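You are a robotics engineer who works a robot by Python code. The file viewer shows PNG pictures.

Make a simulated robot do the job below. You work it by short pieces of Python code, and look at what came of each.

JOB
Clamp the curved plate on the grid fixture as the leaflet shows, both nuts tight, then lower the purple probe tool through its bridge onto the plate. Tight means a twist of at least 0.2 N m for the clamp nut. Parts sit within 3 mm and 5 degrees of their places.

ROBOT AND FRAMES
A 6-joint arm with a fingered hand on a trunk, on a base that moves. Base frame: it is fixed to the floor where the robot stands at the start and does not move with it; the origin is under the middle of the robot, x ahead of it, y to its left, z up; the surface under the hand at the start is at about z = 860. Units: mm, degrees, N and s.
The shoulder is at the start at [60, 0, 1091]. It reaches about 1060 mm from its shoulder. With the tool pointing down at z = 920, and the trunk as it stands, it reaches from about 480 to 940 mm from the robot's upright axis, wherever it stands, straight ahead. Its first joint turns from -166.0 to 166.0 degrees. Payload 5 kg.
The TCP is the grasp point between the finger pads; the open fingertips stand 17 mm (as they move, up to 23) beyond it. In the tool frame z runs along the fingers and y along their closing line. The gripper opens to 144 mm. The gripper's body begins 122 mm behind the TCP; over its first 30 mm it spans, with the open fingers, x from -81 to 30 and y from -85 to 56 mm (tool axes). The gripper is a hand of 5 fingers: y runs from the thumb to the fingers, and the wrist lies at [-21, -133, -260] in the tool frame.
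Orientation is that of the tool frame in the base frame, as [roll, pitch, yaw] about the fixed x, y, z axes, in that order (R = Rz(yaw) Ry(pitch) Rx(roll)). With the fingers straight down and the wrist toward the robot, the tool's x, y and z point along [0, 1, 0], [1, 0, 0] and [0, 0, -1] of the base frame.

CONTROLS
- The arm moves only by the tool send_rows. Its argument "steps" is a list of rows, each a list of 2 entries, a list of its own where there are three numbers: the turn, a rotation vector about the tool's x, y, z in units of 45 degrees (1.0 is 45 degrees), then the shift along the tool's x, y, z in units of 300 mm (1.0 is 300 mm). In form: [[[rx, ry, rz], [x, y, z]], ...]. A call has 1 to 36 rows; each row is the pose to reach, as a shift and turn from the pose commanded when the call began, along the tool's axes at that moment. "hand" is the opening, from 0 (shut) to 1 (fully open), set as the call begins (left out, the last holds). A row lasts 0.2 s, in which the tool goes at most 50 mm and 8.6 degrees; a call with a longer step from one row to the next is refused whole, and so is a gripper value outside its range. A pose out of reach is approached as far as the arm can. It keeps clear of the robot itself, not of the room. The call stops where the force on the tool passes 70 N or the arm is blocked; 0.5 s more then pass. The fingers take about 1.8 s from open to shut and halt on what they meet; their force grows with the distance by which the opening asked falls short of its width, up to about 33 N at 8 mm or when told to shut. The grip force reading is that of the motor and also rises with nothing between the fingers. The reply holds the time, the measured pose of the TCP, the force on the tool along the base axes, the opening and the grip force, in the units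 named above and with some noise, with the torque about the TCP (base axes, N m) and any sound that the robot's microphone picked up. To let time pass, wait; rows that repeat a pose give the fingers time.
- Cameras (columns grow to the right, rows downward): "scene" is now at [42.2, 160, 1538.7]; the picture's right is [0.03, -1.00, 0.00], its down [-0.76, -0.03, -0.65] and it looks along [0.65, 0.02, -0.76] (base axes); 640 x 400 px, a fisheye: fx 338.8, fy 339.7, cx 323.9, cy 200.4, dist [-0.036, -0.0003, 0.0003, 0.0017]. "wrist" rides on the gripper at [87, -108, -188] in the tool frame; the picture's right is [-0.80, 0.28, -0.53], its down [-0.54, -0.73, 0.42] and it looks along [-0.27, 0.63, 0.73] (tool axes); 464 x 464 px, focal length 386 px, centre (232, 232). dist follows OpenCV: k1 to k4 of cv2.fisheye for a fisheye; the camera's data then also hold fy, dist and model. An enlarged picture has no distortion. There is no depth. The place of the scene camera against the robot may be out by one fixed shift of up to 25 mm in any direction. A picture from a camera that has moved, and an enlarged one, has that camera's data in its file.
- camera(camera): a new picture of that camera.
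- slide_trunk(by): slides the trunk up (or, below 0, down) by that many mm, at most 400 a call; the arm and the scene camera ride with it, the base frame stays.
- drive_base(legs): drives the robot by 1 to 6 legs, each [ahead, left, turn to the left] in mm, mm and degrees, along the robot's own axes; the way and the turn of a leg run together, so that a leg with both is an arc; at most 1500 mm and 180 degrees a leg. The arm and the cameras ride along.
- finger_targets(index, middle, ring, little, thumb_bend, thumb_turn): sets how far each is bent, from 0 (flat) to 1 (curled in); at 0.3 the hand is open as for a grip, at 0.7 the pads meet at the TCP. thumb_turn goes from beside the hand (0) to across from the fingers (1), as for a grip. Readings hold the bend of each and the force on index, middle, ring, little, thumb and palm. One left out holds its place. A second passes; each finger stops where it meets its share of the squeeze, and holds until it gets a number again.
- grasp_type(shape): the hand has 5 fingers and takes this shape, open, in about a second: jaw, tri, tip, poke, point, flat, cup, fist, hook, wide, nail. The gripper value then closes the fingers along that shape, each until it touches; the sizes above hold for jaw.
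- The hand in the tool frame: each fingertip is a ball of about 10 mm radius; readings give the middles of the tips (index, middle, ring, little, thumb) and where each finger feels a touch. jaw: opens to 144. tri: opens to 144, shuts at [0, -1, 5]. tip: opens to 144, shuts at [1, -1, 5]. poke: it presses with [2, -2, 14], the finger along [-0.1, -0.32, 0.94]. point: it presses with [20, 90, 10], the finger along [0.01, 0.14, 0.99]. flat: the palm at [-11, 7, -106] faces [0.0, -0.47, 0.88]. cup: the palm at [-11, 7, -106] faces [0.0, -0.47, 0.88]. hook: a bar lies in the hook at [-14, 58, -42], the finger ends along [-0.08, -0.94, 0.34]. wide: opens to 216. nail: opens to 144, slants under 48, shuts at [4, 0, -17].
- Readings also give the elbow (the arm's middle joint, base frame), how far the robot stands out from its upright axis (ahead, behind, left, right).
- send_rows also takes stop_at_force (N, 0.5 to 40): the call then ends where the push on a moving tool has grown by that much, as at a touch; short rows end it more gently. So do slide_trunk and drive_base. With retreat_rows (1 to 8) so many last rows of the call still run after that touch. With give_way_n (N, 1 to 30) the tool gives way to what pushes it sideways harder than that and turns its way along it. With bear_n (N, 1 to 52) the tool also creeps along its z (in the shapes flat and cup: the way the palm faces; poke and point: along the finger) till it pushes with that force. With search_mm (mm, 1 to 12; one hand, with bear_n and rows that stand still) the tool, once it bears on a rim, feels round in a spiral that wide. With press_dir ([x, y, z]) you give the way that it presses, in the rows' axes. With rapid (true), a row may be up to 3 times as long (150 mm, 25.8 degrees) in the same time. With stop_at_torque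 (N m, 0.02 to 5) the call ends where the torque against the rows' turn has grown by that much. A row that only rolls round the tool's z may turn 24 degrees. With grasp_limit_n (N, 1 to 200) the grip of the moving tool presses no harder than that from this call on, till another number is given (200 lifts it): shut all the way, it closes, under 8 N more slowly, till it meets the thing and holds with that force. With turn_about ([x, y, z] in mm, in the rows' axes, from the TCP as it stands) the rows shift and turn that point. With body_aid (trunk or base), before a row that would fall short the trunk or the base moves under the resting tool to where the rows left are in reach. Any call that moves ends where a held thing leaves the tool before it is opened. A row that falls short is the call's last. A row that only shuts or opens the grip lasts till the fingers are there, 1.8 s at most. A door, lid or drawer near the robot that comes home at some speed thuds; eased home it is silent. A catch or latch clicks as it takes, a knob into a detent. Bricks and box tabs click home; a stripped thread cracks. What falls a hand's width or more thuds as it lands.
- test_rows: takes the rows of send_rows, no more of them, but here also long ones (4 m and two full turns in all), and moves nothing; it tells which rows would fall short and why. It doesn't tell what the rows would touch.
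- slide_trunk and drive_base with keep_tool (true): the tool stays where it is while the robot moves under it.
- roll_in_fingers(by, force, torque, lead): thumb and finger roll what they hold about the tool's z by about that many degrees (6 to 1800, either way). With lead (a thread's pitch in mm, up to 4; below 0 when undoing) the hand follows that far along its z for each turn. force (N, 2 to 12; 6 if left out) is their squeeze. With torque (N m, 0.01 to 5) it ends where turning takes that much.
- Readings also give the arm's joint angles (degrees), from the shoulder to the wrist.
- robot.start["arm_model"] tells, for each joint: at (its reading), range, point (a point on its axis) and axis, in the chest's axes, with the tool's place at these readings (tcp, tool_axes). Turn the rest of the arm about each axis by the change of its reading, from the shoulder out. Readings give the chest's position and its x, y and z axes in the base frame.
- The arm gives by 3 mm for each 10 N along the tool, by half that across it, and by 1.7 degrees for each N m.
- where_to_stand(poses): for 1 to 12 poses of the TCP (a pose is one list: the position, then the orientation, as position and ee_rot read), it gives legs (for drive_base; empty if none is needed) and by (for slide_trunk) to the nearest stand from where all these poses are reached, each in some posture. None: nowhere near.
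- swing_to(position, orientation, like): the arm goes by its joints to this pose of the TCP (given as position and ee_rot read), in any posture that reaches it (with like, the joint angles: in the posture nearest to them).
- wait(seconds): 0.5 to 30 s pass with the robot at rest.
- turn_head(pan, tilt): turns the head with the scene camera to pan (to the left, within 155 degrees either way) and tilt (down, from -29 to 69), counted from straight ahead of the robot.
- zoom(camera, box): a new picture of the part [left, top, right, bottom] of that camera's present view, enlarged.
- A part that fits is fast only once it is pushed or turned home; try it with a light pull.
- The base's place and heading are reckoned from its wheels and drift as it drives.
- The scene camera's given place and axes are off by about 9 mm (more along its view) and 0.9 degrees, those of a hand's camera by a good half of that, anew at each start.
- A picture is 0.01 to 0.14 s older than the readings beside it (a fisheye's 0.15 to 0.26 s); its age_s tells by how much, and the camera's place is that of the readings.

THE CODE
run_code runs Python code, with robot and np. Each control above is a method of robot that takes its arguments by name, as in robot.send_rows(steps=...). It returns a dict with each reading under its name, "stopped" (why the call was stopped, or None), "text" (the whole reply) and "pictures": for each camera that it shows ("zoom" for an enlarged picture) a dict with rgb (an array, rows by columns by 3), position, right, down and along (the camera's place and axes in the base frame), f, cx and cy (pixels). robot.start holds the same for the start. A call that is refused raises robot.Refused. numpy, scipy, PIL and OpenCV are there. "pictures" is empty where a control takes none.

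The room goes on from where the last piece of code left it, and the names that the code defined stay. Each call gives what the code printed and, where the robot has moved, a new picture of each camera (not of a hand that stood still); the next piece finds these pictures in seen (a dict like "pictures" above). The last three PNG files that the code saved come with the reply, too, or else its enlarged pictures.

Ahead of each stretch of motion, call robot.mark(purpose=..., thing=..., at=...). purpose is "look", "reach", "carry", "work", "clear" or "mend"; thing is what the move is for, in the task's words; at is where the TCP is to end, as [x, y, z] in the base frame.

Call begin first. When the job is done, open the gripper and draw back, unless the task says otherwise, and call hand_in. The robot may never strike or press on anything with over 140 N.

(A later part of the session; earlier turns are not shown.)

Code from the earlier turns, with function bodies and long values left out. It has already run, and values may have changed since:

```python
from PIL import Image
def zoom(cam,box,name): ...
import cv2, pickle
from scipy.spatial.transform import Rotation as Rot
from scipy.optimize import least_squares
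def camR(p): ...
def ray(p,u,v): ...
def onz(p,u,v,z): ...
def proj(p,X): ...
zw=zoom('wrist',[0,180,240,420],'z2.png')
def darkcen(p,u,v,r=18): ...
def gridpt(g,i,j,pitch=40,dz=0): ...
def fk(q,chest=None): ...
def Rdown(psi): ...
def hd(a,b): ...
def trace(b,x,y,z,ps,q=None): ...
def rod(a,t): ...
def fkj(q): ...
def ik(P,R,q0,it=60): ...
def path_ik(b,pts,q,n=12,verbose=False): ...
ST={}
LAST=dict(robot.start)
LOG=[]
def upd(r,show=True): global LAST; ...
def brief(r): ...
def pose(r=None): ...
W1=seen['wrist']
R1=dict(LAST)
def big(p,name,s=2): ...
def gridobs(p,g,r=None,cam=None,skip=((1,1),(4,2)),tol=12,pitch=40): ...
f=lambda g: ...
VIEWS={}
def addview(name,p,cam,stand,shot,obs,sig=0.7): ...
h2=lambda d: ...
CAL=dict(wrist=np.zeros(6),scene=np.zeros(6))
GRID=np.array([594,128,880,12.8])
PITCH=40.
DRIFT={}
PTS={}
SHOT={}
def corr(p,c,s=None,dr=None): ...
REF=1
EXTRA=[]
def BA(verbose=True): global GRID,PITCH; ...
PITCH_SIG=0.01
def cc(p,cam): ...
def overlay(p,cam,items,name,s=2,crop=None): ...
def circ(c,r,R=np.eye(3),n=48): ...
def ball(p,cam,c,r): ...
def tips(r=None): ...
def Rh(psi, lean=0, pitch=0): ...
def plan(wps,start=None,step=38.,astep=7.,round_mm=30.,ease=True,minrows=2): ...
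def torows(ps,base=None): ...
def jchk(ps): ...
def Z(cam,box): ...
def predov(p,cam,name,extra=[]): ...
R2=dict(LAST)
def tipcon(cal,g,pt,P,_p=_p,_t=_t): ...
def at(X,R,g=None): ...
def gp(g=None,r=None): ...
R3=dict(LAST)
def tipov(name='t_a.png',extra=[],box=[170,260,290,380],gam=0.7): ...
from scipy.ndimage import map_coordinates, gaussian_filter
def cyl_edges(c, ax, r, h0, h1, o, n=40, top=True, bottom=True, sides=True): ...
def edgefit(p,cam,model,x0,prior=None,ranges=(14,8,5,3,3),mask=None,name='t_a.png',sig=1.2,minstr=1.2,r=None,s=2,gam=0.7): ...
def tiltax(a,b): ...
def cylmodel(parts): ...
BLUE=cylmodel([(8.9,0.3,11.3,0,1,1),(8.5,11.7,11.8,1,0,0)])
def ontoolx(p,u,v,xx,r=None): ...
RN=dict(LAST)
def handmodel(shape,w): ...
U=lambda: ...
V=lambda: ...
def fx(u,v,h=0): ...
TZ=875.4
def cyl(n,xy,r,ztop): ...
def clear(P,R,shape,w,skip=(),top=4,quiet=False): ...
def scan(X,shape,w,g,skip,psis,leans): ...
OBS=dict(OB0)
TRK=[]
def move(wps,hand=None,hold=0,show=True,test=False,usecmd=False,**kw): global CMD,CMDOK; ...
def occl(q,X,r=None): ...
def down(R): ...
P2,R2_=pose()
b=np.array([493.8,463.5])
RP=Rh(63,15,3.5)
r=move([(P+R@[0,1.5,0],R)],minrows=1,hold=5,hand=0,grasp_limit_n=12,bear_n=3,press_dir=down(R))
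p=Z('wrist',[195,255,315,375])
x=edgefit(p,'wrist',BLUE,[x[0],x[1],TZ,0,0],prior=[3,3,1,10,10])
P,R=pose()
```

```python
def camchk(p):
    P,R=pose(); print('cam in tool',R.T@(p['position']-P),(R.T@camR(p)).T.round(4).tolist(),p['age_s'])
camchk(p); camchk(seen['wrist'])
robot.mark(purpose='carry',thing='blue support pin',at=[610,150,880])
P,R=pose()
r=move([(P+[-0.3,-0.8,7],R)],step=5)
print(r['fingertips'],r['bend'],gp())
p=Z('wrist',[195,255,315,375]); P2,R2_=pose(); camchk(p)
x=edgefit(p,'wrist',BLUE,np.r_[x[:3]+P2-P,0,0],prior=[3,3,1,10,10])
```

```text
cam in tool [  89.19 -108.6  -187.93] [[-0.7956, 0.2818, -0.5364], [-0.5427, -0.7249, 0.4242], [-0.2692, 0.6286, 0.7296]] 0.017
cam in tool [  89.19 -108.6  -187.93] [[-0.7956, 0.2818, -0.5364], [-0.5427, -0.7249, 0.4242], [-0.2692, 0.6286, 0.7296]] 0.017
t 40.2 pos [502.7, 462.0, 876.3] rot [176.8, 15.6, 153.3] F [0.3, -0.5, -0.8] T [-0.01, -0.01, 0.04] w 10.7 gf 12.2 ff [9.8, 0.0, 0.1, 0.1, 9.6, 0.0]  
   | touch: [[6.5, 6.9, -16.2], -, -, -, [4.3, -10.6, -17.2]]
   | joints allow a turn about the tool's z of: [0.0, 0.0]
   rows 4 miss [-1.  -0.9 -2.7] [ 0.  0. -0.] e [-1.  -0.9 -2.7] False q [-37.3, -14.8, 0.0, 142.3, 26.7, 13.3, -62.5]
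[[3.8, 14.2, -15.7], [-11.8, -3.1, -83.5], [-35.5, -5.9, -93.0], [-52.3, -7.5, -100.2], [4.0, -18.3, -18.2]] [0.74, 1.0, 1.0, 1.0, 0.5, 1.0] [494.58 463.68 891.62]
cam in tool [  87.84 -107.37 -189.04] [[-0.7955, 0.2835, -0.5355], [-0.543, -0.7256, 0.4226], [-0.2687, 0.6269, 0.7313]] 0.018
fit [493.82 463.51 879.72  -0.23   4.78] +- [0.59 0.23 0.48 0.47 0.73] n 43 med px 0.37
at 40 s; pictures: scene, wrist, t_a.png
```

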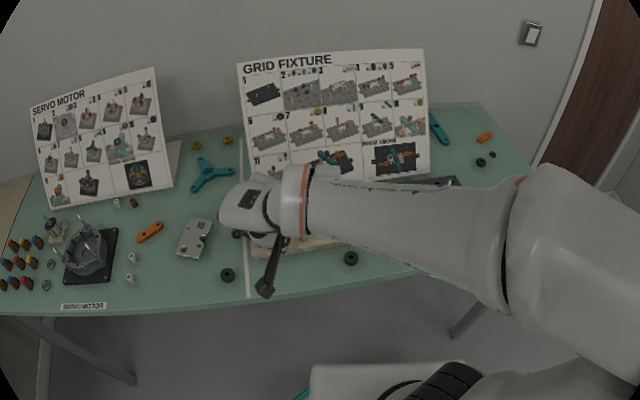

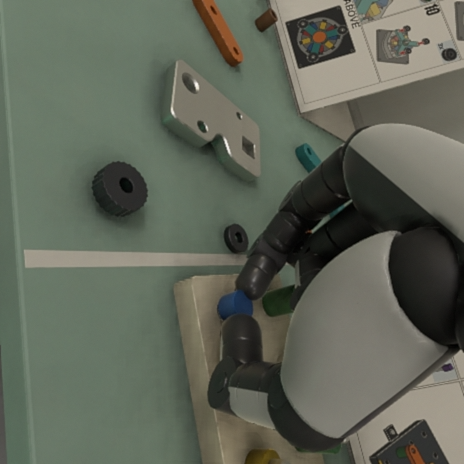

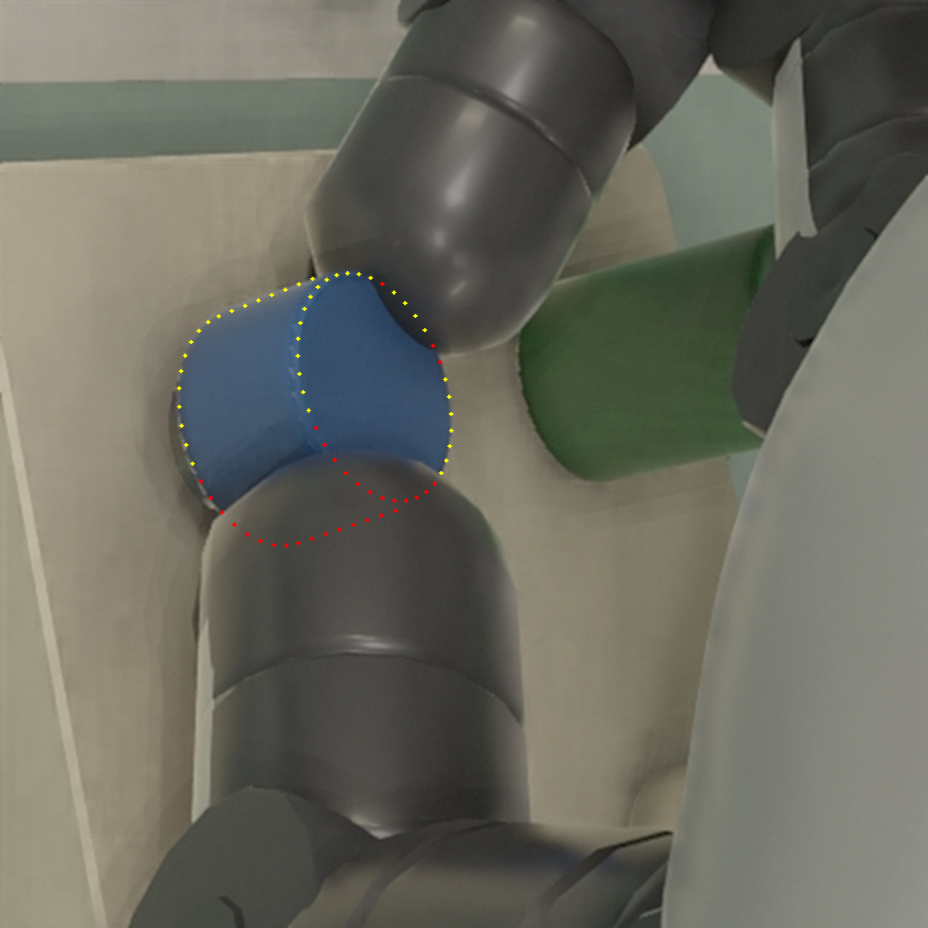

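```python
def intool(p,r):
    P,R=pose(r); return R.T@(p['position']-P), R.T@camR(p)
sets=[('w0',zw,robot.start),('w1',W1,R1),('w2',ST['w2_a'],R2),('w3',ST['w3'],R3),('wn',ST['wn'],RN),('now',p,LAST)]
Rref=intool(zw,robot.start)[1]
for n,pp,rr in sets:
    a,Rm=intool(pp,rr); print(n,a,np.degrees(Rot.from_matrix(Rm@Rref.T).as_rotvec()))
    q=np.array(rr['joint angles']); f=fk(q); C=np.array(rr['chest position']); A=np.array(rr['chest axes']).T
    print('     fk-reading',C+A@f[0]-pose(rr)[0])
full=Z('wrist',[0,0,464,464]); pk=Z('wrist',[70,135,170,235]); big(pk,'t_a.png')
r=upd(robot.wait(seconds=0.5)); pk2=Z('wrist',[70,135,170,235]); camchk(pk); camchk(pk2); print(pk['position'],pk2['position'])
```

```text
w0 [  87.91 -107.15 -187.9 ] [-0.  0.  0.]
     fk-reading [-0.63 -2.64  1.79]
w1 [  87.93 -107.01 -188.5 ] [ 0.01 -0.07 -0.05]
     fk-reading [-0.44 -0.64  0.96]
w2 [  87.63 -107.71 -187.9 ] [-0.11 -0.07  0.03]
     fk-reading [-0.45 -1.28  0.99]
w3 [  88.38 -107.26 -189.07] [ 0.09 -0.12 -0.01]
     fk-reading [-1.12 -0.42  0.75]
wn [  88.05 -105.96 -188.13] [ 0.12 -0.23  0.12]
     fk-reading [-0.27 -0.53  1.01]
now [  87.84 -107.37 -189.04] [-0.03 -0.19  0.07]
     fk-reading [-0.57  0.26  1.68]
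t 40.7 pos [502.8, 462.0, 876.2] rot [176.8, 15.6, 153.3] F [0.1, 0.2, -0.2] T [0.04, 0.03, 0.03] w 10.7 gf 12.3 ff [9.6, 0.0, 0.0, 0.0, 9.7, 0.0]  
   | mean force: [0.36, -0.58, -0.26]
   | touch: [[6.8, 7.2, -16.1], -, -, -, [5.1, -11.1, -17.0]]
cam in tool [  87.9  -107.41 -189.17] [[-0.7955, 0.2835, -0.5355], [-0.543, -0.7256, 0.4226], [-0.2687, 0.6269, 0.7313]] 0.018
cam in tool [  87.76 -107.32 -189.02] [[-0.7953, 0.2838, -0.5355], [-0.5432, -0.7256, 0.4223], [-0.2687, 0.6267, 0.7314]] 0.029
[ 330.3  416.9 1028.7] [ 330.5  416.9 1028.6]
at 41 s; pictures: scene, wrist, t_a.png
```

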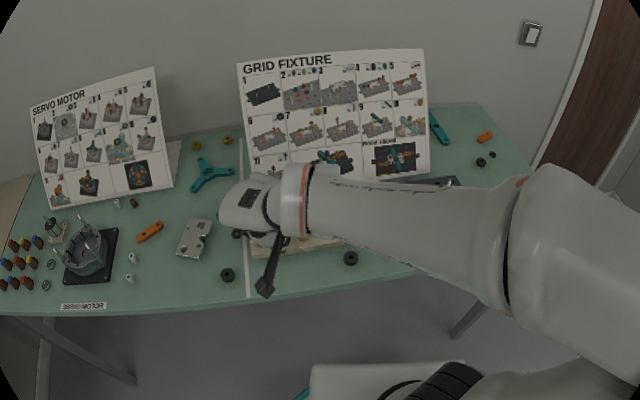

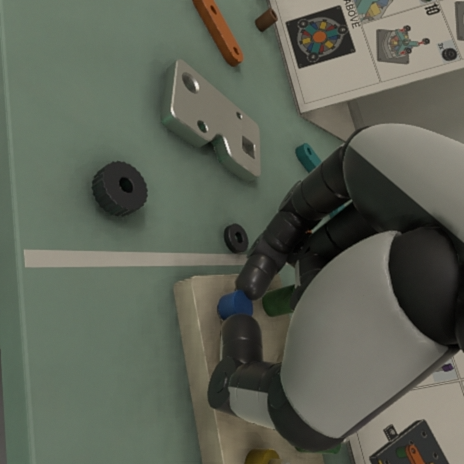

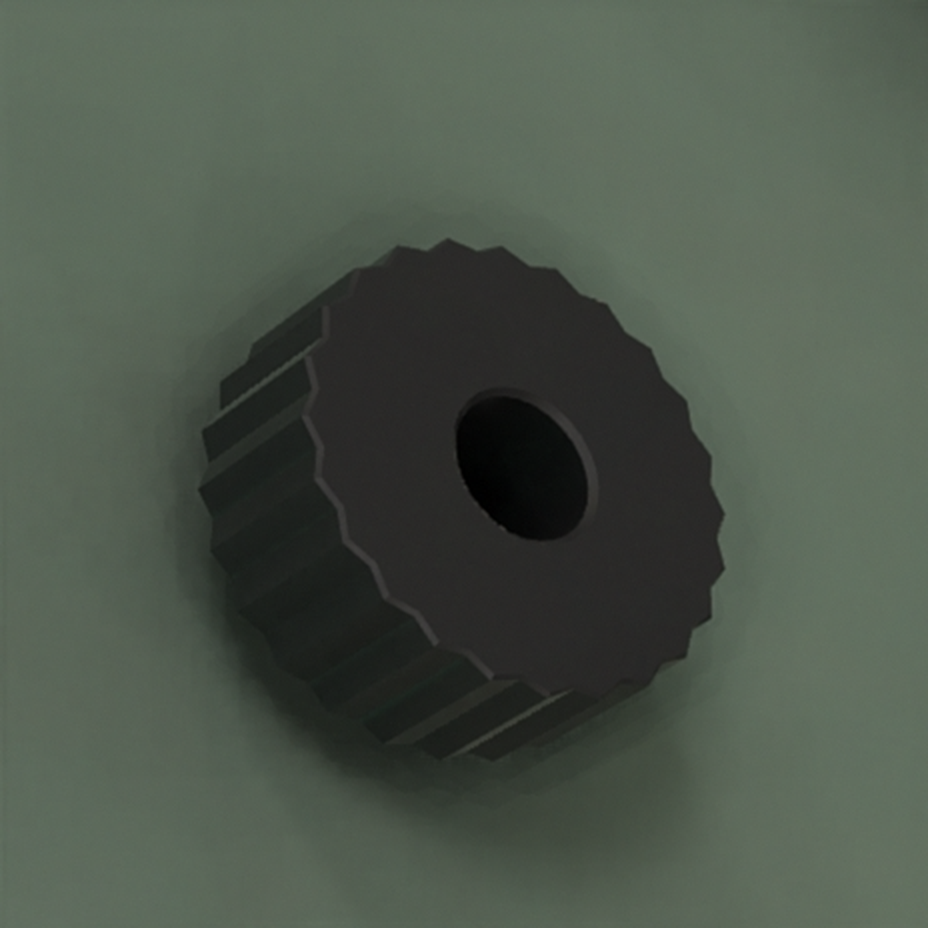

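```python
MS=[intool(pp,rr) for n,pp,rr in sets]
def mount():
    return np.mean([m[0] for m in MS],0), Rot.from_matrix(np.array([m[1] for m in MS])).mean().as_matrix()
MT,MR=mount()
def orth(R): U_,_s,Vt=np.linalg.svd(R); return U_@Vt
def tp(p):
    R=orth(camR(p))@MR.T; return np.array(p['position'])-R@MT,R
def rpose(r=None):
    r=r or LAST
    return np.array(r['position'],float),Rot.from_euler('xyz',r['ee_rot'],degrees=True).as_matrix()
CUR=rpose()
def pose(r=None): return rpose(r) if r is not None else (CUR[0].copy(),CUR[1].copy())
def fuse(r,pred=None):
    global CUR
    L=[rpose(r)]; w=[1]
    if 'wrist' in r.get('pictures',{}): L.append(tp(r['pictures']['wrist'])); w.append(1); MS.append(intool(r['pictures']['wrist'],r))
    if pred is not None: L.append(pred); w.append(1)
    CUR=(np.average([a for a,_ in L],0,w),Rot.from_matrix(np.array([a for _,a in L])).mean(w).as_matrix())
def setpose(p,P,R):
    q=dict(p); Rc=R@MR; q.update(position=P+R@MT,right=Rc[:,0],down=Rc[:,1],along=Rc[:,2]); return q
def ZW(box):
    p=Z('wrist',box); q=setpose(p,*CUR); q['raw']={k:v for k,v in p.items() if k!='rgb'}; return q
def brief(r):
    print('t',r.get('time_s'),'pos',r.get('position'),'F',r.get('contact_force'),'T',r.get('ft_torque'),'w',r.get('gripper_width'),'gf',r.get('gripper_force'),'ff',r.get('finger forces'))
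    known=('time_s','position','ee_rot','contact_force','ft_torque','gripper_width','gripper_force','shape','bend','finger forces','fingertips','joint angles','elbow','trunk travel','robot x','stands out','chest','head pan','joints allow')
    for l in r['text'].split('\n'):
        if not l.startswith(known): print('   |',l)
def move(wps,hand=None,hold=0,show=True,test=False,**kw):
    pk={k:kw.pop(k) for k in ('step','astep','round_mm','ease','minrows') if k in kw}
    base=pose(); ps=plan(wps,start=base,**pk); ps+= [ps[-1]]*hold; rows=torows(ps,base)
    if test: print(len(rows),robot.test_rows(steps=rows)['text'].split('\n')[0]); jchk(ps); return ps
    if hand is not None: kw['hand']=float(hand)
    r=upd(robot.send_rows(steps=rows,**kw),show)
    free=not(r['stopped'] or 'bear_n' in kw or 'give_way_n' in kw) and np.linalg.norm(rpose(r)[0]-ps[-1][0])<4
    fuse(r,ps[-1] if free else None); P,R=pose()
    TRK.append(dict(ps=ps,r=LOG[-1],cam=tp(r['pictures']['wrist']) if 'wrist' in r['pictures'] else None))
    if show: print('   rows',len(rows),'miss',P-ps[-1][0],np.degrees(Rot.from_matrix(R@ps[-1][1].T).as_rotvec()),'q',r['joint angles'])
    return r
def tips(r=None):
    P,R=pose(r); return P+np.array((r or LAST)['fingertips'])@R.T
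def occl(q,X,r=None):
    P,R=pose(r); t=tips(r); r=r or LAST; o=q['position']; hid=np.zeros(len(X),bool)
    if r['shape']=='nail' and r['gripper_width']<48: bs=[(t[4]+R@[0,1,1],11.5),(t[4]+R@[0,-10,-5],12),(t[4]+R@[0,-20,-10],12.5),(t[4]+R@[0,-31,-17],16),(t[0]+R@[0,-0.5,1],10.2)]
    else: bs=[(t[4]+R@[0,0,1.5],11.5),(t[4]+R@[1,-6,-12],13),(t[4]+R@[1,-12,-25],14),(t[4]+R@[1,-17,-38],15),(t[0],9.3)]
    bs+=[(P+R@[2,-52,-62],20),(P+R@[4,-45,-90],27),(P+R@[4,-42,-115],27)]
    d=X-o; L=np.linalg.norm(d,axis=1); d=d/L[:,None]
    for c,rr in bs:
        s=d@(c-o); hid|=(np.linalg.norm(o+d*s[:,None]-c,axis=1)<rr)&(s<L+3)
    return hid
del OBS['blue1']
RT=Rh(55,15,3.5); T=fx(-20,20)
clear(*at(T+[0,0,12],RT),'nail',28)
P,R=pose(); g0=gp()
wps=[(P+[0,0,22],R),at([505,400,965],R),at([580,190,975],RT),at(T+[0,0,70],RT),at(T+[0,0,34],RT)]
ps=move(wps,test=True,round_mm=18)
print(min(clear(P_,R_,'nail',18,quiet=True) for P_,R_ in ps))
```

```text
[(34.8, 'studL', 'palm0'), (43.1, 'studR', 'lit0'), (67.4, 'leaf_grid', 'ring1'), (93.4, 'probe', 'idx2')]
14 every row is in reach
q min [ -37.  -26.  130.   20.   16. -131.    0.] max [ 19.  -6. 141.  42.  55. -59.   0.] end [  19.   -6.  131.   42.   51. -131.    0.]
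(14.5, 'red_', 'th0')
at 41 s; pictures: scene, wrist
```

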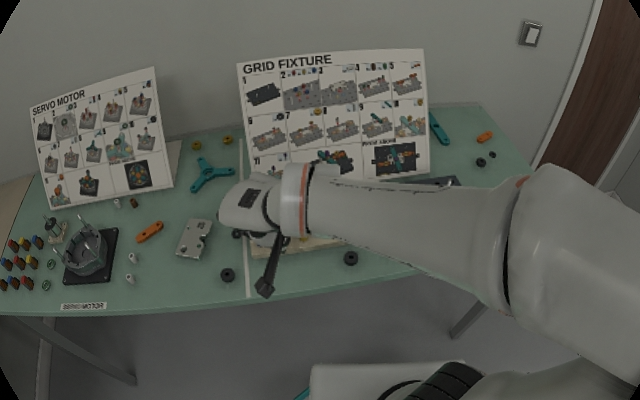

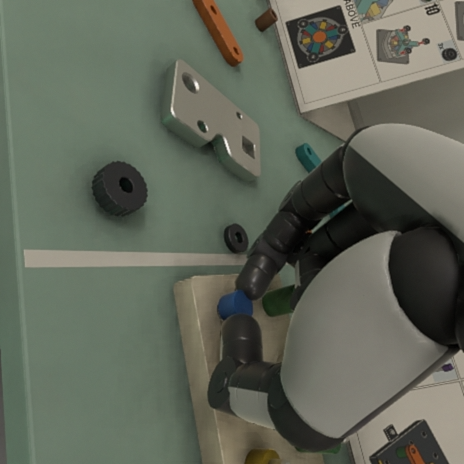

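```python
def move(wps,hand=None,hold=0,show=True,test=False,lift=None,**kw):
    pk={k:kw.pop(k) for k in ('step','astep','round_mm','ease','minrows') if k in kw}
    base=pose(); pre=[(base[0]+[0,0,h],base[1]) for h in (lift or [])]
    ps=pre+(plan(wps,start=pre[-1] if pre else base,**pk) if wps else []); ps+= [ps[-1]]*hold; rows=torows(ps,base)
    if test: print(len(rows),robot.test_rows(steps=rows)['text'].split('\n')[0]); jchk(ps); return ps
    if hand is not None: kw['hand']=float(hand)
    r=upd(robot.send_rows(steps=rows,**kw),show)
    free=not(r['stopped'] or 'bear_n' in kw or 'give_way_n' in kw) and np.linalg.norm(rpose(r)[0]-ps[-1][0])<4
    fuse(r,ps[-1] if free else None); P,R=pose()
    TRK.append(dict(ps=ps,r=LOG[-1],cam=tp(r['pictures']['wrist']) if 'wrist' in r['pictures'] else None))
    if show: print('   rows',len(rows),'miss',P-ps[-1][0],np.degrees(Rot.from_matrix(R@ps[-1][1].T).as_rotvec()),'q',r['joint angles'])
    return r
r=move([at([503,425,950],R),at([580,190,975],RT),at(T+[0,0,70],RT),at(T+[0,0,36],RT)],lift=[4,10,20],round_mm=18)
print(r['fingertips'],gp())
p=ZW([165,245,305,385]); P,R=pose()
overlay(p,'wrist',[(circ(gridpt(GRID,i,j),4.6),(0,255,255)) for i in range(6) for j in range(4)],'t_a.png')
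```

```text
t 44.4 pos [617.4, 151.0, 899.6] F [-0.1, 0.1, -0.4] T [-0.01, 0.0, 0.01] w 10.6 gf 11.8 ff [9.4, 0.0, 0.0, 0.1, 9.5, 0.0]
   | touch: [[5.8, 6.2, -15.4], -, -, -, [5.6, -11.0, -17.6]]
   rows 16 miss [0.23 0.26 0.25] [ 0.2   0.04 -0.06] q [19.3, -6.7, 0.0, 131.4, 42.0, 51.7, -131.1]
[[3.8, 14.2, -15.7], [-11.8, -3.1, -83.5], [-35.5, -5.9, -93.0], [-52.3, -7.5, -100.2], [4.0, -18.3, -18.2]] [609.47 153.36 914.75]
at 44 s; pictures: scene, wrist, t_a.png
```

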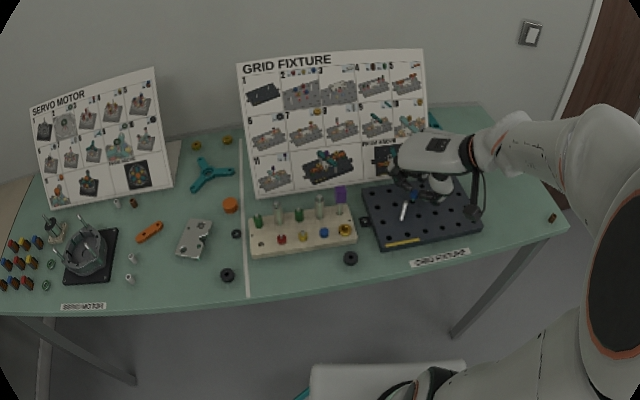

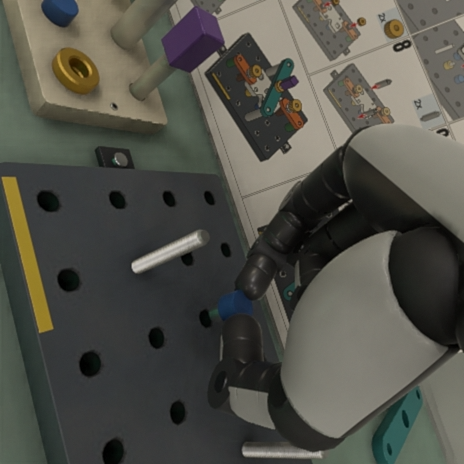

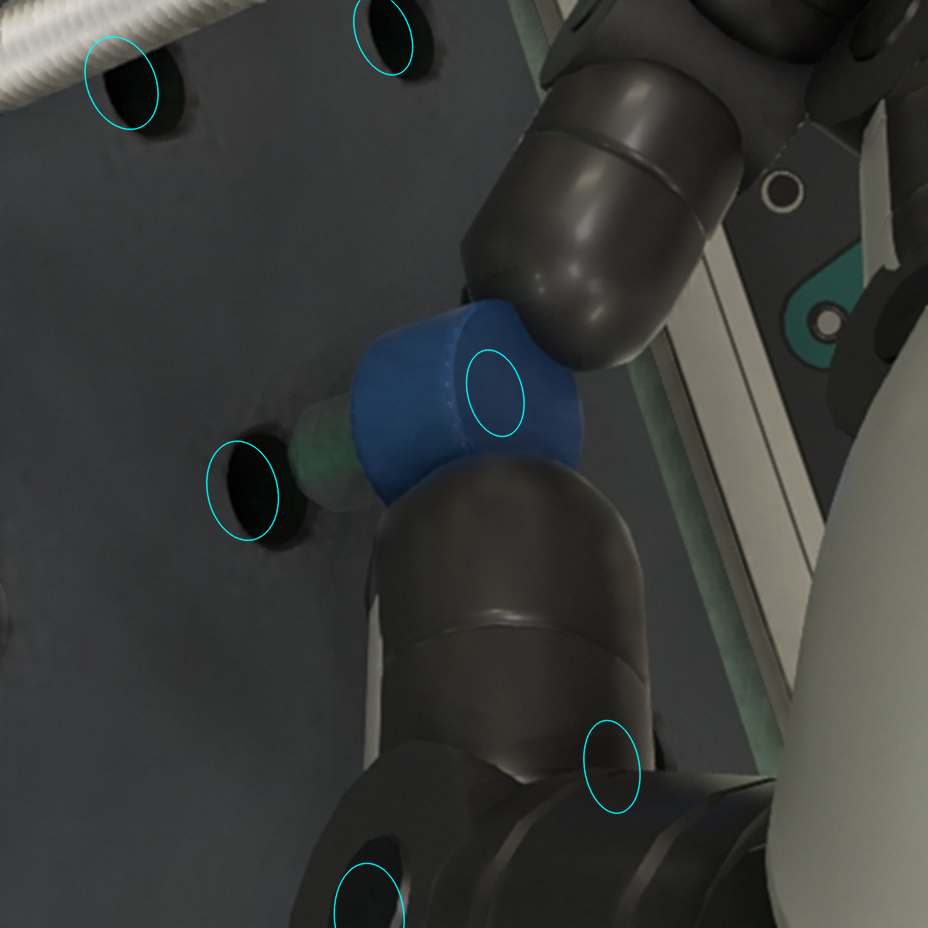

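```python
def findholes(p,keys,rad=5.0,off=(0,0)):
    q=cc(p,'wrist'); out={}; H,W=p['rgb'].shape[:2]
    for k in keys:
        X=gridpt(GRID,*k); uv=proj(q,X)[0]+off; rp=q['f']*rad/((X-q['position'])@q['along']); rr=int(rp*1.75)+3
        if not(rr*0.8<uv[0]<W-rr*0.8 and rr*0.8<uv[1]<H-rr*0.8): continue
        try:
            c,ax=darkcen(p,*uv,rr); c,ax=darkcen(p,*c,rr)
        except Exception: continue
        out[k]=c
    return out
pa=Z('wrist',[20,160,250,390]); pb=Z('wrist',[60,300,224,464]); pc=Z('wrist',[20,20,180,180])
ha=findholes(pa,[(0,0),(0,1),(0,2),(0,3),(1,0),(1,3),(2,0),(2,1)],off=(7,2)); hb=findholes(pb,[(3,0),(3,1),(2,0),(2,1)],off=(10,2))
im=pa['rgb'].copy()
for k,c in ha.items(): cv2.drawMarker(im,tuple(int(round(a)) for a in c),(255,255,0),cv2.MARKER_CROSS,6)
big(dict(rgb=im),'t_a.png'); big(pc,'t_b.png'); print(hb)
ST['w4a'],ST['w4b'],ST['w4c']=pa,pb,pc; R4=dict(LAST)
```

```text
{(3, 1): array([332.76, 318.36]), (2, 0): array([ 84.73, 181.45]), (2, 1): array([272.62, 107.39])}
at 44 s; pictures: t_a.png, t_b.png
```

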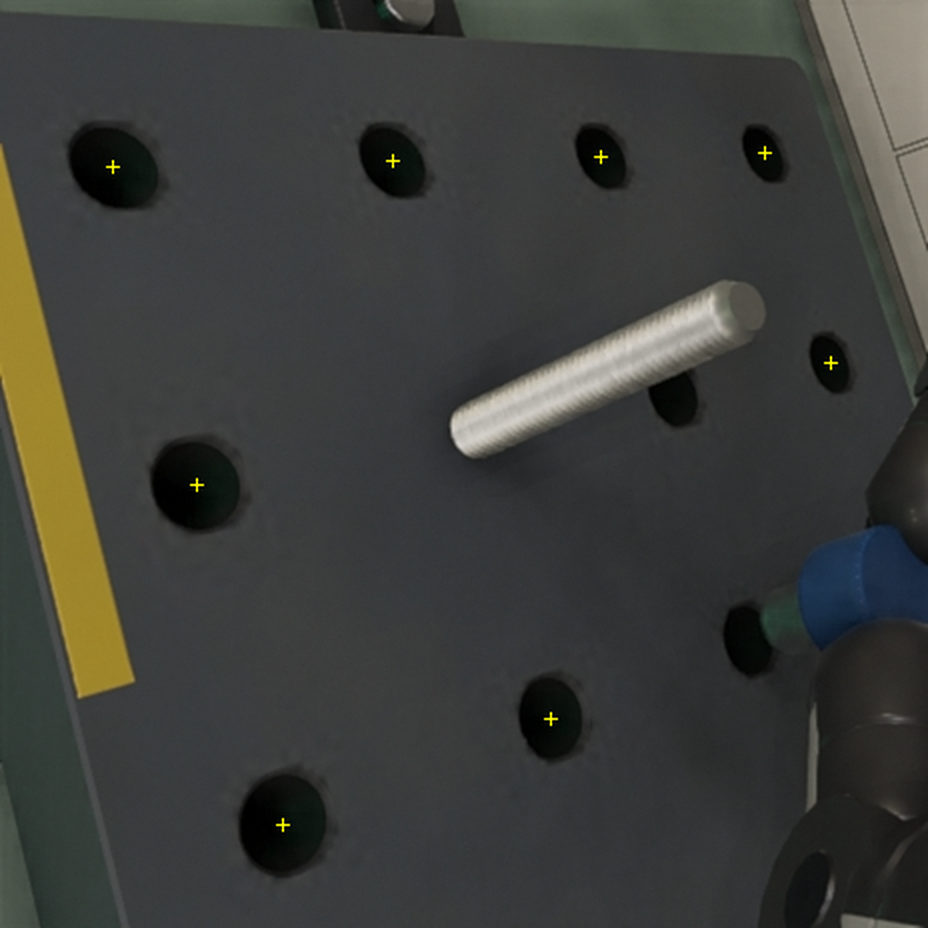

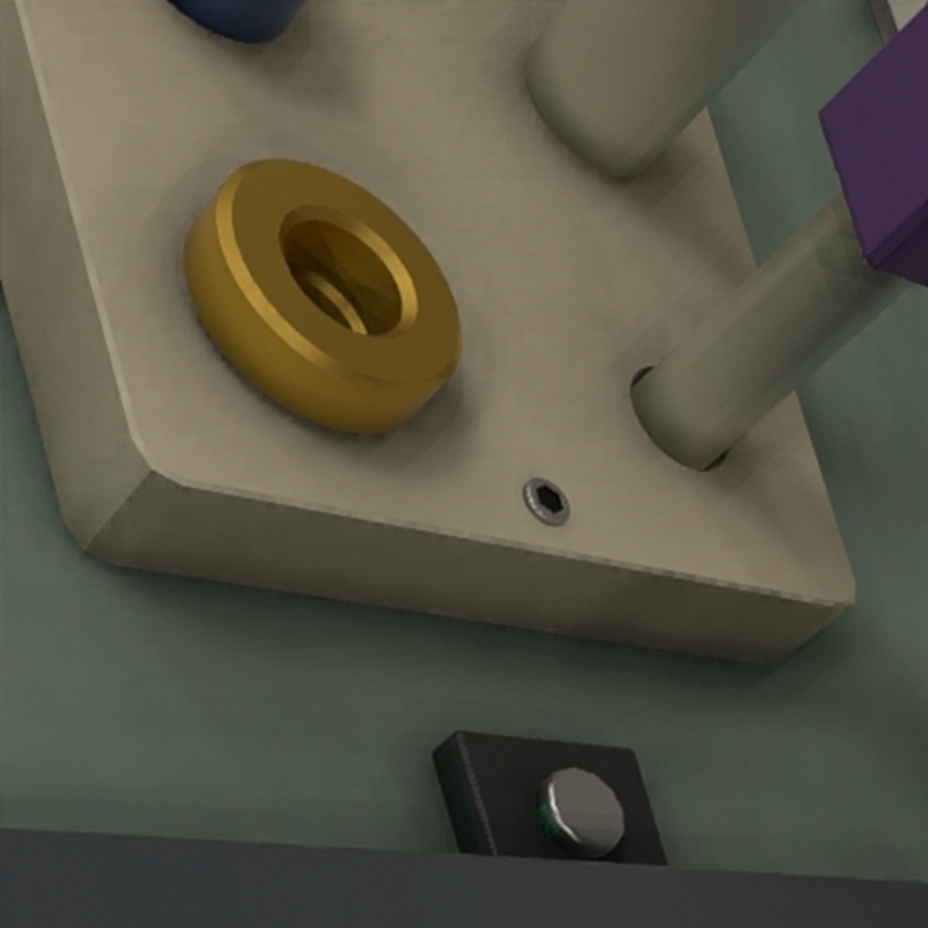

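```python
import inspect
SHOTSIG=[.5,.5,.5,.08,.08,.08]
def BA(verbose=True):
    global GRID,PITCH
    names=sorted({k for v in VIEWS.values() for k in v['obs'] if isinstance(k,str)})
    names=[n for n in names if len({v['shot'] for v in VIEWS.values() if n in v['obs']})>1]
    shots=sorted({v['shot'] for v in VIEWS.values()}); stands=sorted({v['stand'] for v in VIEWS.values()}-{REF})
    for n in names:
        if n not in PTS:
            v=[v for v in VIEWS.values() if n in v['obs']][-1]; PTS[n]=onz(v['p'],*v['obs'][n],875)
    x0=np.r_[CAL['wrist'],CAL['scene'],GRID,PITCH,np.concatenate([DRIFT.get(s,np.zeros(4)) for s in stands]),np.concatenate([SHOT.get(s,np.zeros(6)) for s in shots]),np.concatenate([PTS[n] for n in names])]
    def un(x):
        cal=dict(wrist=x[:6],scene=x[6:12]); g=x[12:16]; pt=x[16]; i=17
        dr={s:x[i+4*k:i+4*k+4] for k,s in enumerate(stands)}; i+=4*len(stands)
        sh={s:x[i+6*k:i+6*k+6] for k,s in enumerate(shots)}; i+=6*len(shots)
        return cal,g,pt,dr,sh,{n:x[i+3*k:i+3*k+3] for k,n in enumerate(names)}
    def res(x,det=False):
        cal,g,pt,dr,sh,P=un(x); out=[]; D={}
        for nm,v in VIEWS.items():
            q=corr(v['p'],cal[v['cam']],sh[v['shot']],dr.get(v['stand']))
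            ks=[k for k in v['obs'] if not isinstance(k,str) or k in P]
            if not ks: continue
            X=np.array([P[k] if isinstance(k,str) else gridpt(g,*k,pt) for k in ks])
            e=proj(q,X)-np.array([v['obs'][k] for k in ks]); out.append(e.ravel()/v['sig']); D[nm]=(ks,e)
        out+= [cal['wrist']/[3,3,4,.4,.4,.4],cal['scene']/[14,14,16,.7,.7,.7],[(pt-40)/PITCH_SIG]]
        out+= [d/[3,3,.3,.3] for d in dr.values()]+[s/SHOTSIG for s in sh.values()]
        for fn in EXTRA: out.append(np.atleast_1d(fn(cal,g,pt,P)))
        return D if det else np.concatenate(out)
    r=least_squares(res,x0,loss='soft_l1',f_scale=2.0,x_scale='jac'); cal,g,pt,dr,sh,P=un(r.x)
    sd=np.sqrt(np.diag(np.linalg.inv(r.jac.T@r.jac)))
    CAL.update(cal); GRID=g; PITCH=pt; DRIFT.update(dr); SHOT.update(sh); PTS.update(P)
    if verbose:
        print('wrist',cal['wrist'],'+-',sd[:6]); print('scene',cal['scene'],'+-',sd[6:12]); print('grid',g,pt,'+-',sd[12:17]); print('drift',dr)
        for nm,(ks,e) in res(r.x,True).items(): print(nm,len(ks),'rms %.2f'%np.sqrt((e**2).mean()),[(k,np.round(x,1)) for k,x in zip(ks,e) if np.abs(x).max()>3*VIEWS[nm]['sig']],'shot',sh[VIEWS[nm]['shot']])
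        for n in names: print(n,P[n],end='; ')
        print()
MT,MR=mount(); print(MT,len(MS))
def avgpose(p,r):
    a=tp(p); b_=rpose(r); return setpose(p,(a[0]+b_[0])/2,Rot.from_matrix(np.array([a[1],b_[1]])).mean().as_matrix())
for nm,rr in (('w0f',robot.start),('w1f',R1),('w2a',R2),('w2b',R2)): VIEWS[nm]['p']=avgpose(VIEWS[nm]['p'],rr)
addview('w4a',setpose(pa,*CUR),'wrist',1,'w4',ha,0.6); addview('w4b',setpose(pb,*CUR),'wrist',1,'w4',hb,0.9)
addview('w4c',setpose(pc,*CUR),'wrist',1,'w4',h2(dict(scrR=(548,501),tabL=(587,812),bush=(347,272))),0.8)
addview('w3',avgpose(ST['w3'],R3),'wrist',1,'w3',h2(dict(scrL=(473,231),blue1=(379,384),g1=(914,391))),1.0)
_p2=setpose({k:v for k,v in ST['w2_f'].items() if k!='rgb'},*rpose(R2))
EXTRA[:]=[lambda cal,g,pt,P,_p=_p2: tipcon(cal,g,pt,P,_p)/2, lambda cal,g,pt,P:(P['scrL'][2]+P['scrR'][2])/2/0.6-875.6/0.6]
BA()
```

```text
[  87.96 -107.08 -188.42] 6
wrist [-2.61  1.27 -4.32  0.53  0.09  0.12] +- [0.67 0.83 0.88 0.13 0.12 0.13]
scene [ 3.44 13.08 11.33  0.68 -0.26  0.04] +- [1.79 1.5  1.12 0.11 0.15 0.15]
grid [595.2  129.4  879.53  12.91] 39.99979024475138 +- [0.84 0.63 0.74 0.18 0.01]
drift {0: array([-0.28, -1.6 ,  0.04,  0.17])}
s0f 21 rms 0.09 [] shot [-0.02  0.05  0.16  0.03 -0.01 -0.03]
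w0f 19 rms 0.07 [] shot [ 0.02 -0.09  0.3  -0.05 -0.01  0.05]
s1f 21 rms 0.14 [] shot [ 0.02 -0.05 -0.18 -0.03 -0.    0.03]
w1f 6 rms 0.14 [] shot [ 0.15  0.11 -0.07  0.02 -0.03  0.  ]
s0t 13 rms 0.45 [] shot [-0.02  0.05  0.16  0.03 -0.01 -0.03]
s1t 12 rms 0.48 [] shot [ 0.02 -0.05 -0.18 -0.03 -0.    0.03]
w2a 7 rms 0.27 [] shot [ 0.17 -0.27  0.06 -0.07 -0.04  0.04]
w2b 7 rms 0.12 [] shot [ 0.17 -0.27  0.06 -0.07 -0.04  0.04]
w4a 8 rms 0.16 [] shot [-0.42  0.27 -0.16  0.1   0.09 -0.08]
w4b 3 rms 0.24 [] shot [-0.42  0.27 -0.16  0.1   0.09 -0.08]
w4c 3 rms 0.67 [] shot [-0.42  0.27 -0.16  0.1   0.09 -0.08]
w3 3 rms 0.41 [] shot [ 0.06 -0.01 -0.12 -0.    0.01  0.01]
blue1 [494.11 464.06 886.35]; blue2 [522.88 341.29 885.51]; bush [531.9  300.5  884.61]; g1 [539.94 474.14 908.32]; g2 [559.47 393.07 907.29]; knut [471.47 289.14 876.38]; p1 [551.51 434.48 934.46]; p2 [568.51 352.12 936.94]; red [504.2  423.45 895.  ]; scrL [514.52 485.4  875.11]; scrR [558.81 290.31 876.14]; tabL [566.57 258.16 867.65]; yel [513.39 382.4  896.2 ];
at 44 s; pictures: none, as the robot has not moved
```

```python
def around(cam,X,half):
    base=seen[cam] if cam=='scene' else setpose(seen['wrist'],*CUR)
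    uv=proj(cc(base,cam),X)[0]; W,H=(640,400) if cam=='scene' else (464,464)
    u=np.clip(uv[0],half,W-half); v=np.clip(uv[1],half,H-half); box=[u-half,v-half,u+half,v+half]
    return Z('scene',box) if cam=='scene' else ZW(box)
ps_=around('scene',gp()-[0,0,15],40)
ps2=dict(ps_); ps2['rgb']=(255*(ps_['rgb']/255.)**0.6).astype(np.uint8)
overlay(ps2,'scene',[(circ(gridpt(GRID,i,j),5.1),(0,255,255)) for i in range(6) for j in range(4)],'t_a.png')
pw=around('wrist',gp()-[0,0,15],45); pw2=dict(pw); pw2['rgb']=(255*(pw['rgb']/255.)**0.55).astype(np.uint8)
overlay(pw2,'wrist',[(circ(gridpt(GRID,i,j),5.1),(0,255,255)) for i in range(6) for j in range(4)],'t_b.png')
```

```text
at 44 s; pictures: t_a.png, t_b.png
```

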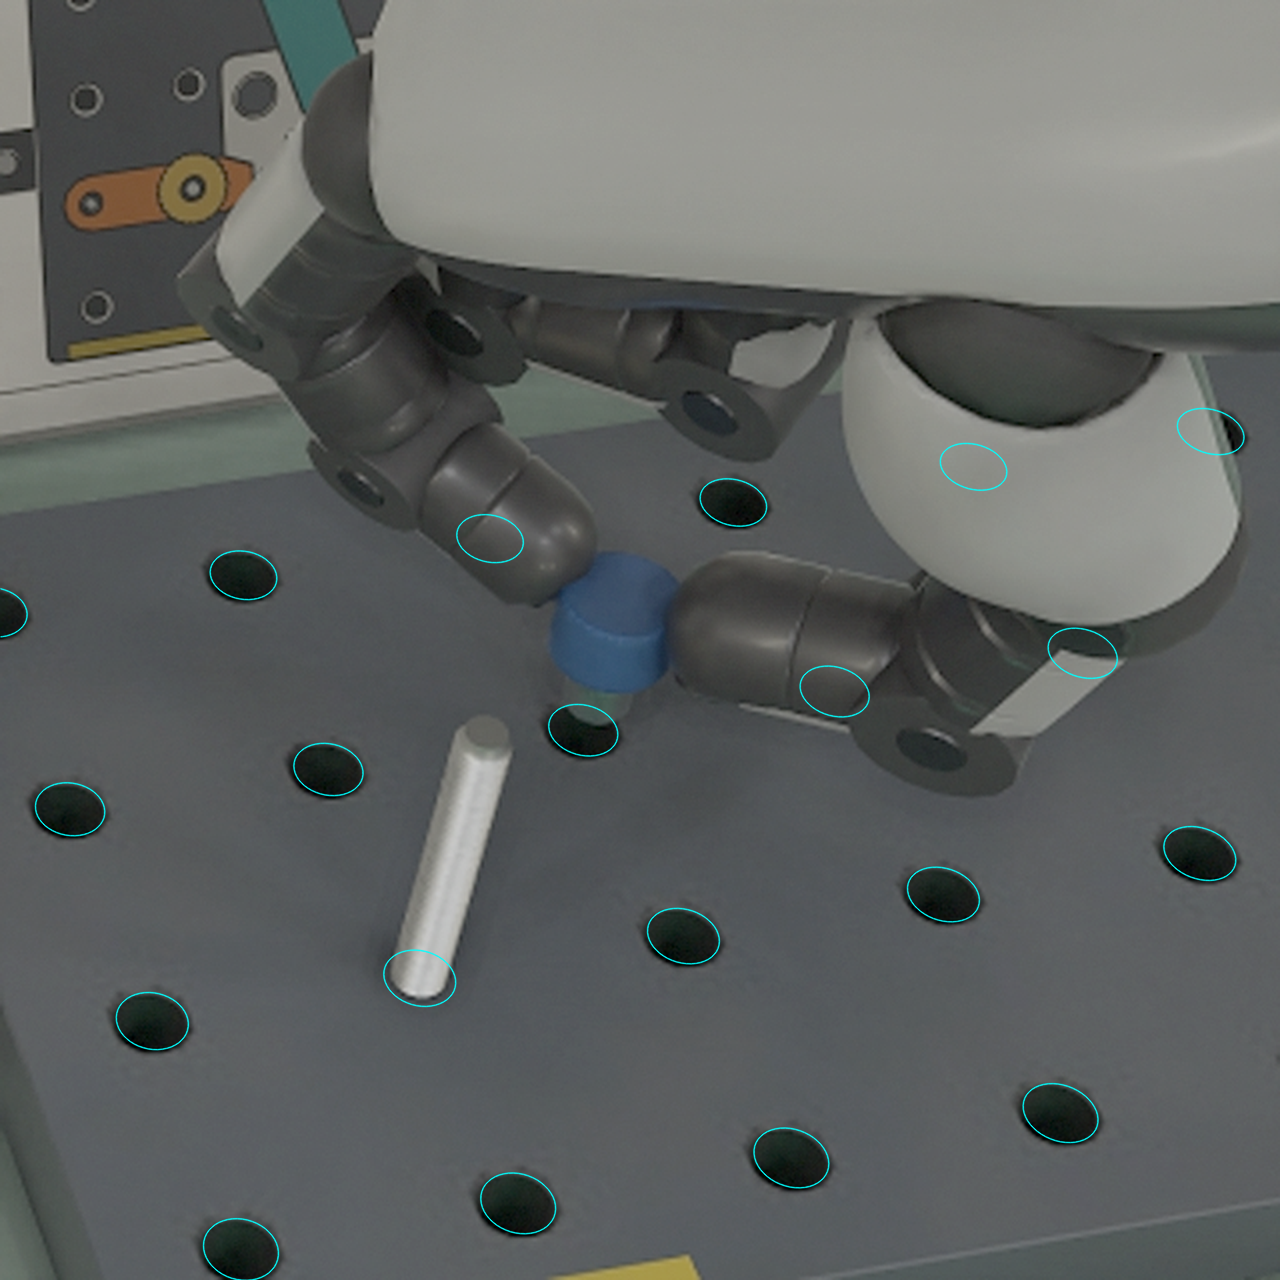

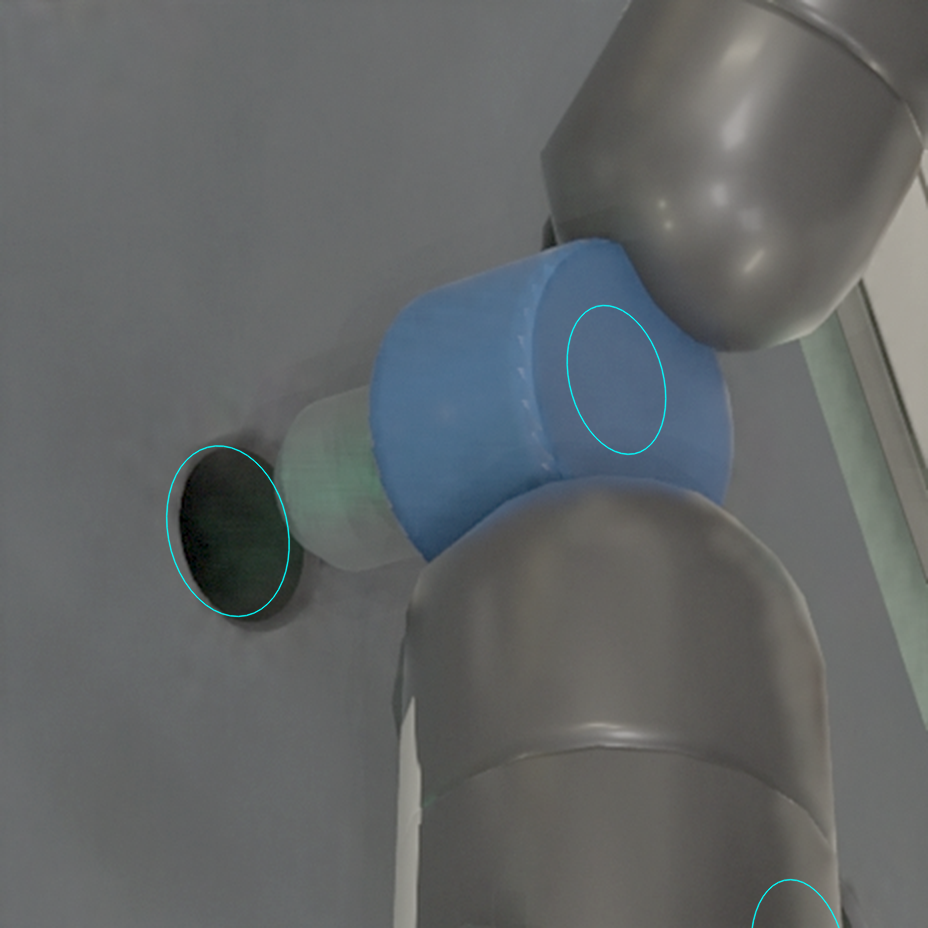

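```python
FILLED={(1,1),(4,2)}
def autoholes(p,cam,extra_skip=()):
    q=cc(p,cam); out={}; H,W=p['rgb'].shape[:2]; g=p['rgb'].astype(float).mean(2)
    for i in range(6):
        for j in range(4):
            k=(i,j)
            if k in FILLED or k in extra_skip: continue
            X=gridpt(GRID,*k); 
            if (X-q['position'])@q['along']<50: continue
            uv=proj(q,X)[0]; E=cv2.fitEllipse(proj(q,circ(X,5.1)).astype(np.float32))[1]; rp=max(E)/2; rr=int(rp*1.7)+3
            if not(rr<uv[0]<W-rr and rr<uv[1]<H-rr): continue
            try: c,ax=darkcen(p,*uv,rr); c,ax=darkcen(p,*c,rr)
            except Exception: continue
            if np.linalg.norm(c-uv)>0.6*rp or abs(max(ax)/max(E)-1)>0.1 or abs(min(ax)/min(E)-0.98)>0.13: continue
            ring=proj(q,circ(X,7.6,n=24))+(c-uv); gv=map_coordinates(g,[ring[:,1],ring[:,0]],order=1,mode='nearest')
            if gv.std()>0.12*gv.mean() or g[int(c[1]),int(c[0])]>0.6*gv.mean(): continue
            out[k]=c
    return out
def regs(pics,cam,sig=0.5):
    obs=[(p,autoholes(p,cam)) for p in pics]; c0=pose()[0] if cam=='wrist' else None
    def res(s):
        o=[s/(np.array(SHOTSIG)*(1.5 if cam=='wrist' else 1.5))]
        for p,h in obs:
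            if h: o.append(((proj(corr(p,CAL[cam],s),np.array([gridpt(GRID,*k) for k in h]))-np.array(list(h.values())))/sig).ravel())
        return np.concatenate(o)
    r=least_squares(res,np.zeros(6),loss='soft_l1',f_scale=2); n=sum(len(h) for _,h in obs)
    print(cam,'holes',n,'shot',r.x,'rms',np.sqrt(np.mean(r.fun[6:]**2)).round(2)*sig if n else None)
    return r.x
def reloc():
    # refine the tool pose from the grid holes in the hand picture
    global CUR
    pics=[ZW(b_) for b_ in ([0,0,232,232],[0,116,232,348],[0,232,232,464],[150,300,314,464])]
    s=regs(pics,'wrist'); q0=cc(pics[0],'wrist'); dR=cv2.Rodrigues(np.radians(s[3:]))[0]; P,R=pose()
    CUR=(q0['position']+s[:3]+dR@(P-q0['position']),dR@R); print('  tool moved by',CUR[0]-P)
def sceneview(X,half=40,reg=True):
    p=around('scene',X,half); s=regs([p],'scene') if reg else np.zeros(6)
    q=corr(p,CAL['scene'],s); q['cam']='scene'; return q
def wristview(X,half=45):
    q=cc(around('wrist',X,half),'wrist'); q['cam']='wrist'; return q
def handocc(q,X):
    if q['cam']=='wrist': return occl(q,X)
    P,R=pose(); t=tips(); N,C,Rr=handmodel(LAST['shape'] if LAST['gripper_width']<48 else 'tip',np.linalg.norm(t[0]-t[4])-20); C=P+C@R.T
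    d=X-q['position']; L=np.linalg.norm(d,axis=1); d=d/L[:,None]; s=d@(C-q['position']).T
    dist=np.linalg.norm(q['position']+d[:,None]*s[...,None]-C[None],axis=2)
    return ((dist<Rr[None]*0.97)&(s<L[:,None]+2)).any(1)
def mfit(views,model,x0,prior,rmm=(2.2,1.3,0.8,0.5,0.5),name='t_a.png',minstr=1.2,mask=None,extra=None,gam=0.65,nohand=False):
    x=np.array(x0,float); x00=x.copy(); I=[]
    for q in views:
        img=np.sqrt(q['rgb'].astype(float)/255)*255; I.append(np.stack([gaussian_filter(img[...,k],1.1) for k in range(3)],-1))
    for rm in rmm:
        D=[]
        for q,img in zip(views,I):
            H,W=img.shape[:2]; X,T=model(x,q['position']); uv=proj(q,X); t2=proj(q,X+0.1*T)-uv; t2/=np.linalg.norm(t2,axis=1)[:,None]+1e-9; nn=np.c_[-t2[:,1],t2[:,0]]
            ppm=q['f']/((X.mean(0)-q['position'])@q['along']); rg=max(2.0,round(rm*ppm*2)/2); ss=np.arange(-rg-0.5,rg+0.6,0.25); pr=0
            for off in (-1.5,0,1.5):
                S=uv[:,None]+nn[:,None]*ss[None,:,None]+t2[:,None]*off
                pr=pr+np.stack([map_coordinates(img[...,k],[S[...,1],S[...,0]],order=1,mode='nearest') for k in range(3)],-1)/3
            g=np.linalg.norm(pr[:,4:]-pr[:,:-4],axis=-1); sc=ss[2:-2]; gw=g*np.exp(-0.5*(sc/(rg*0.9))**2); k=gw.argmax(1); st=g[np.arange(len(k)),k]
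            ok=(st>minstr)&(k>0)&(k<len(sc)-1)&(uv[:,0]>3)&(uv[:,0]<W-3)&(uv[:,1]>3)&(uv[:,1]<H-3)
            if not nohand: ok&=~handocc(q,X)
            if hasattr(model,'vis'): ok&=model.vis(x,q['position'],X)
            if mask is not None: ok&=mask(q,X,uv)
            D.append((q,uv+nn*sc[k][:,None],nn,np.sqrt(np.clip(st/6,0.1,1))*ok,max(rg/4,0.6),ok))
        def res(y):
            o=[(y-x00)/np.array(prior)]
            for q,tgt,nn,w,c,ok in D:
                e=((proj(q,model(y,q['position'])[0])-tgt)*nn).sum(1)*w; o.append(np.sign(e)*np.sqrt(2*np.log1p(e*e/(2*c*c)))*c)
            if extra: o.append(np.atleast_1d(extra(y)))
            return np.concatenate(o)
        sol=least_squares(res,x,diff_step=None); x=sol.x
    sd=np.sqrt(np.diag(np.linalg.pinv(sol.jac.T@sol.jac))); ims=[]; info=[]
    for q,tgt,nn,w,c,ok in D:
        X=model(x,q['position'])[0]; uv=proj(q,X); info.append((int(ok.sum()),round(float(np.median(np.abs(((uv-tgt)*nn).sum(1)[ok]))) if ok.any() else -1,2)))
        H,W=q['rgb'].shape[:2]; c0=(uv.min(0)+uv.max(0))/2; hw=min(max((uv.max(0)-uv.min(0)).max()*0.5*1.25+18,45),W/2); c0=np.clip(c0,hw,W-hw); s=350/hw
        M=np.array([[s,0,350-c0[0]*s],[0,s,350-c0[1]*s]]); im=cv2.warpAffine((255*(q['rgb']/255.)**gam).astype(np.uint8),M,(700,700),flags=cv2.INTER_CUBIC)
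        for a,o_ in zip(uv,ok): cv2.circle(im,tuple(np.round((M@np.r_[a,1])*16).astype(int)),22 if o_ else 14,(255,255,0) if o_ else (255,0,0),-1,cv2.LINE_AA,4)
        ims.append(im)
    if name: Image.fromarray(np.hstack(ims)).save(name)
    print('fit',x,'+-',sd,info); return x
def cylmodel(parts):
    def m(x,o):
        out=[cyl_edges(x[:3],tiltax(x[3],x[4]),r_,h0,h1,o,top=t_,bottom=b_,sides=s_) for r_,h0,h1,t_,b_,s_ in parts]
        return np.concatenate([a for a,_ in out]),np.concatenate([a for _,a in out])
    def vis(x,o,X):
        ax=tiltax(x[3],x[4]); d=o-X; d/=np.linalg.norm(d,axis=1)[:,None]; S=X[:,None]+d[:,None]*np.arange(1.5,40,0.7)[None,:,None]-x[:3]; h=S@ax; rad=np.linalg.norm(S-h[...,None]*ax,axis=2); hid=np.zeros(len(X),bool)
        for r_,h0,h1,*_ in parts: hid|=((rad<r_-0.5)&(h>h0+0.1)&(h<h1-0.1)).any(1)
        return ~hid
    m.vis=vis; return m
SH=(4.85,-11.5,0,0,1,1)
BLUE=cylmodel([(8.9,0.3,11.3,0,1,1),(8.5,11.7,11.8,1,0,0),SH])
reloc(); P,R=pose()
c0=P+R@[5.7,-2.2,-16.5]-[0,0,11]
vs=[wristview(c0),sceneview(c0)]
x=mfit(vs,BLUE,np.r_[c0,0,4],[2,2,2,8,8]); T=fx(-20,20); print('target',T,'tip',x[:3]-12*tiltax(*x[3:5])-T)
```

```text
wrist holes 0 shot [0. 0. 0. 0. 0. 0.] rms None
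  tool moved by [0. 0. 0.]
scene holes 0 shot [0. 0. 0. 0. 0. 0.] rms None
fit [607.79 154.16 902.42   0.21   1.19] +- [0.13 0.03 0.12 0.19 0.16] [(70, 0.54), (52, 0.76)]
target [610.22 153.36 879.53] tip [-2.47  0.54 10.89]
at 44 s; pictures: t_a.png
```

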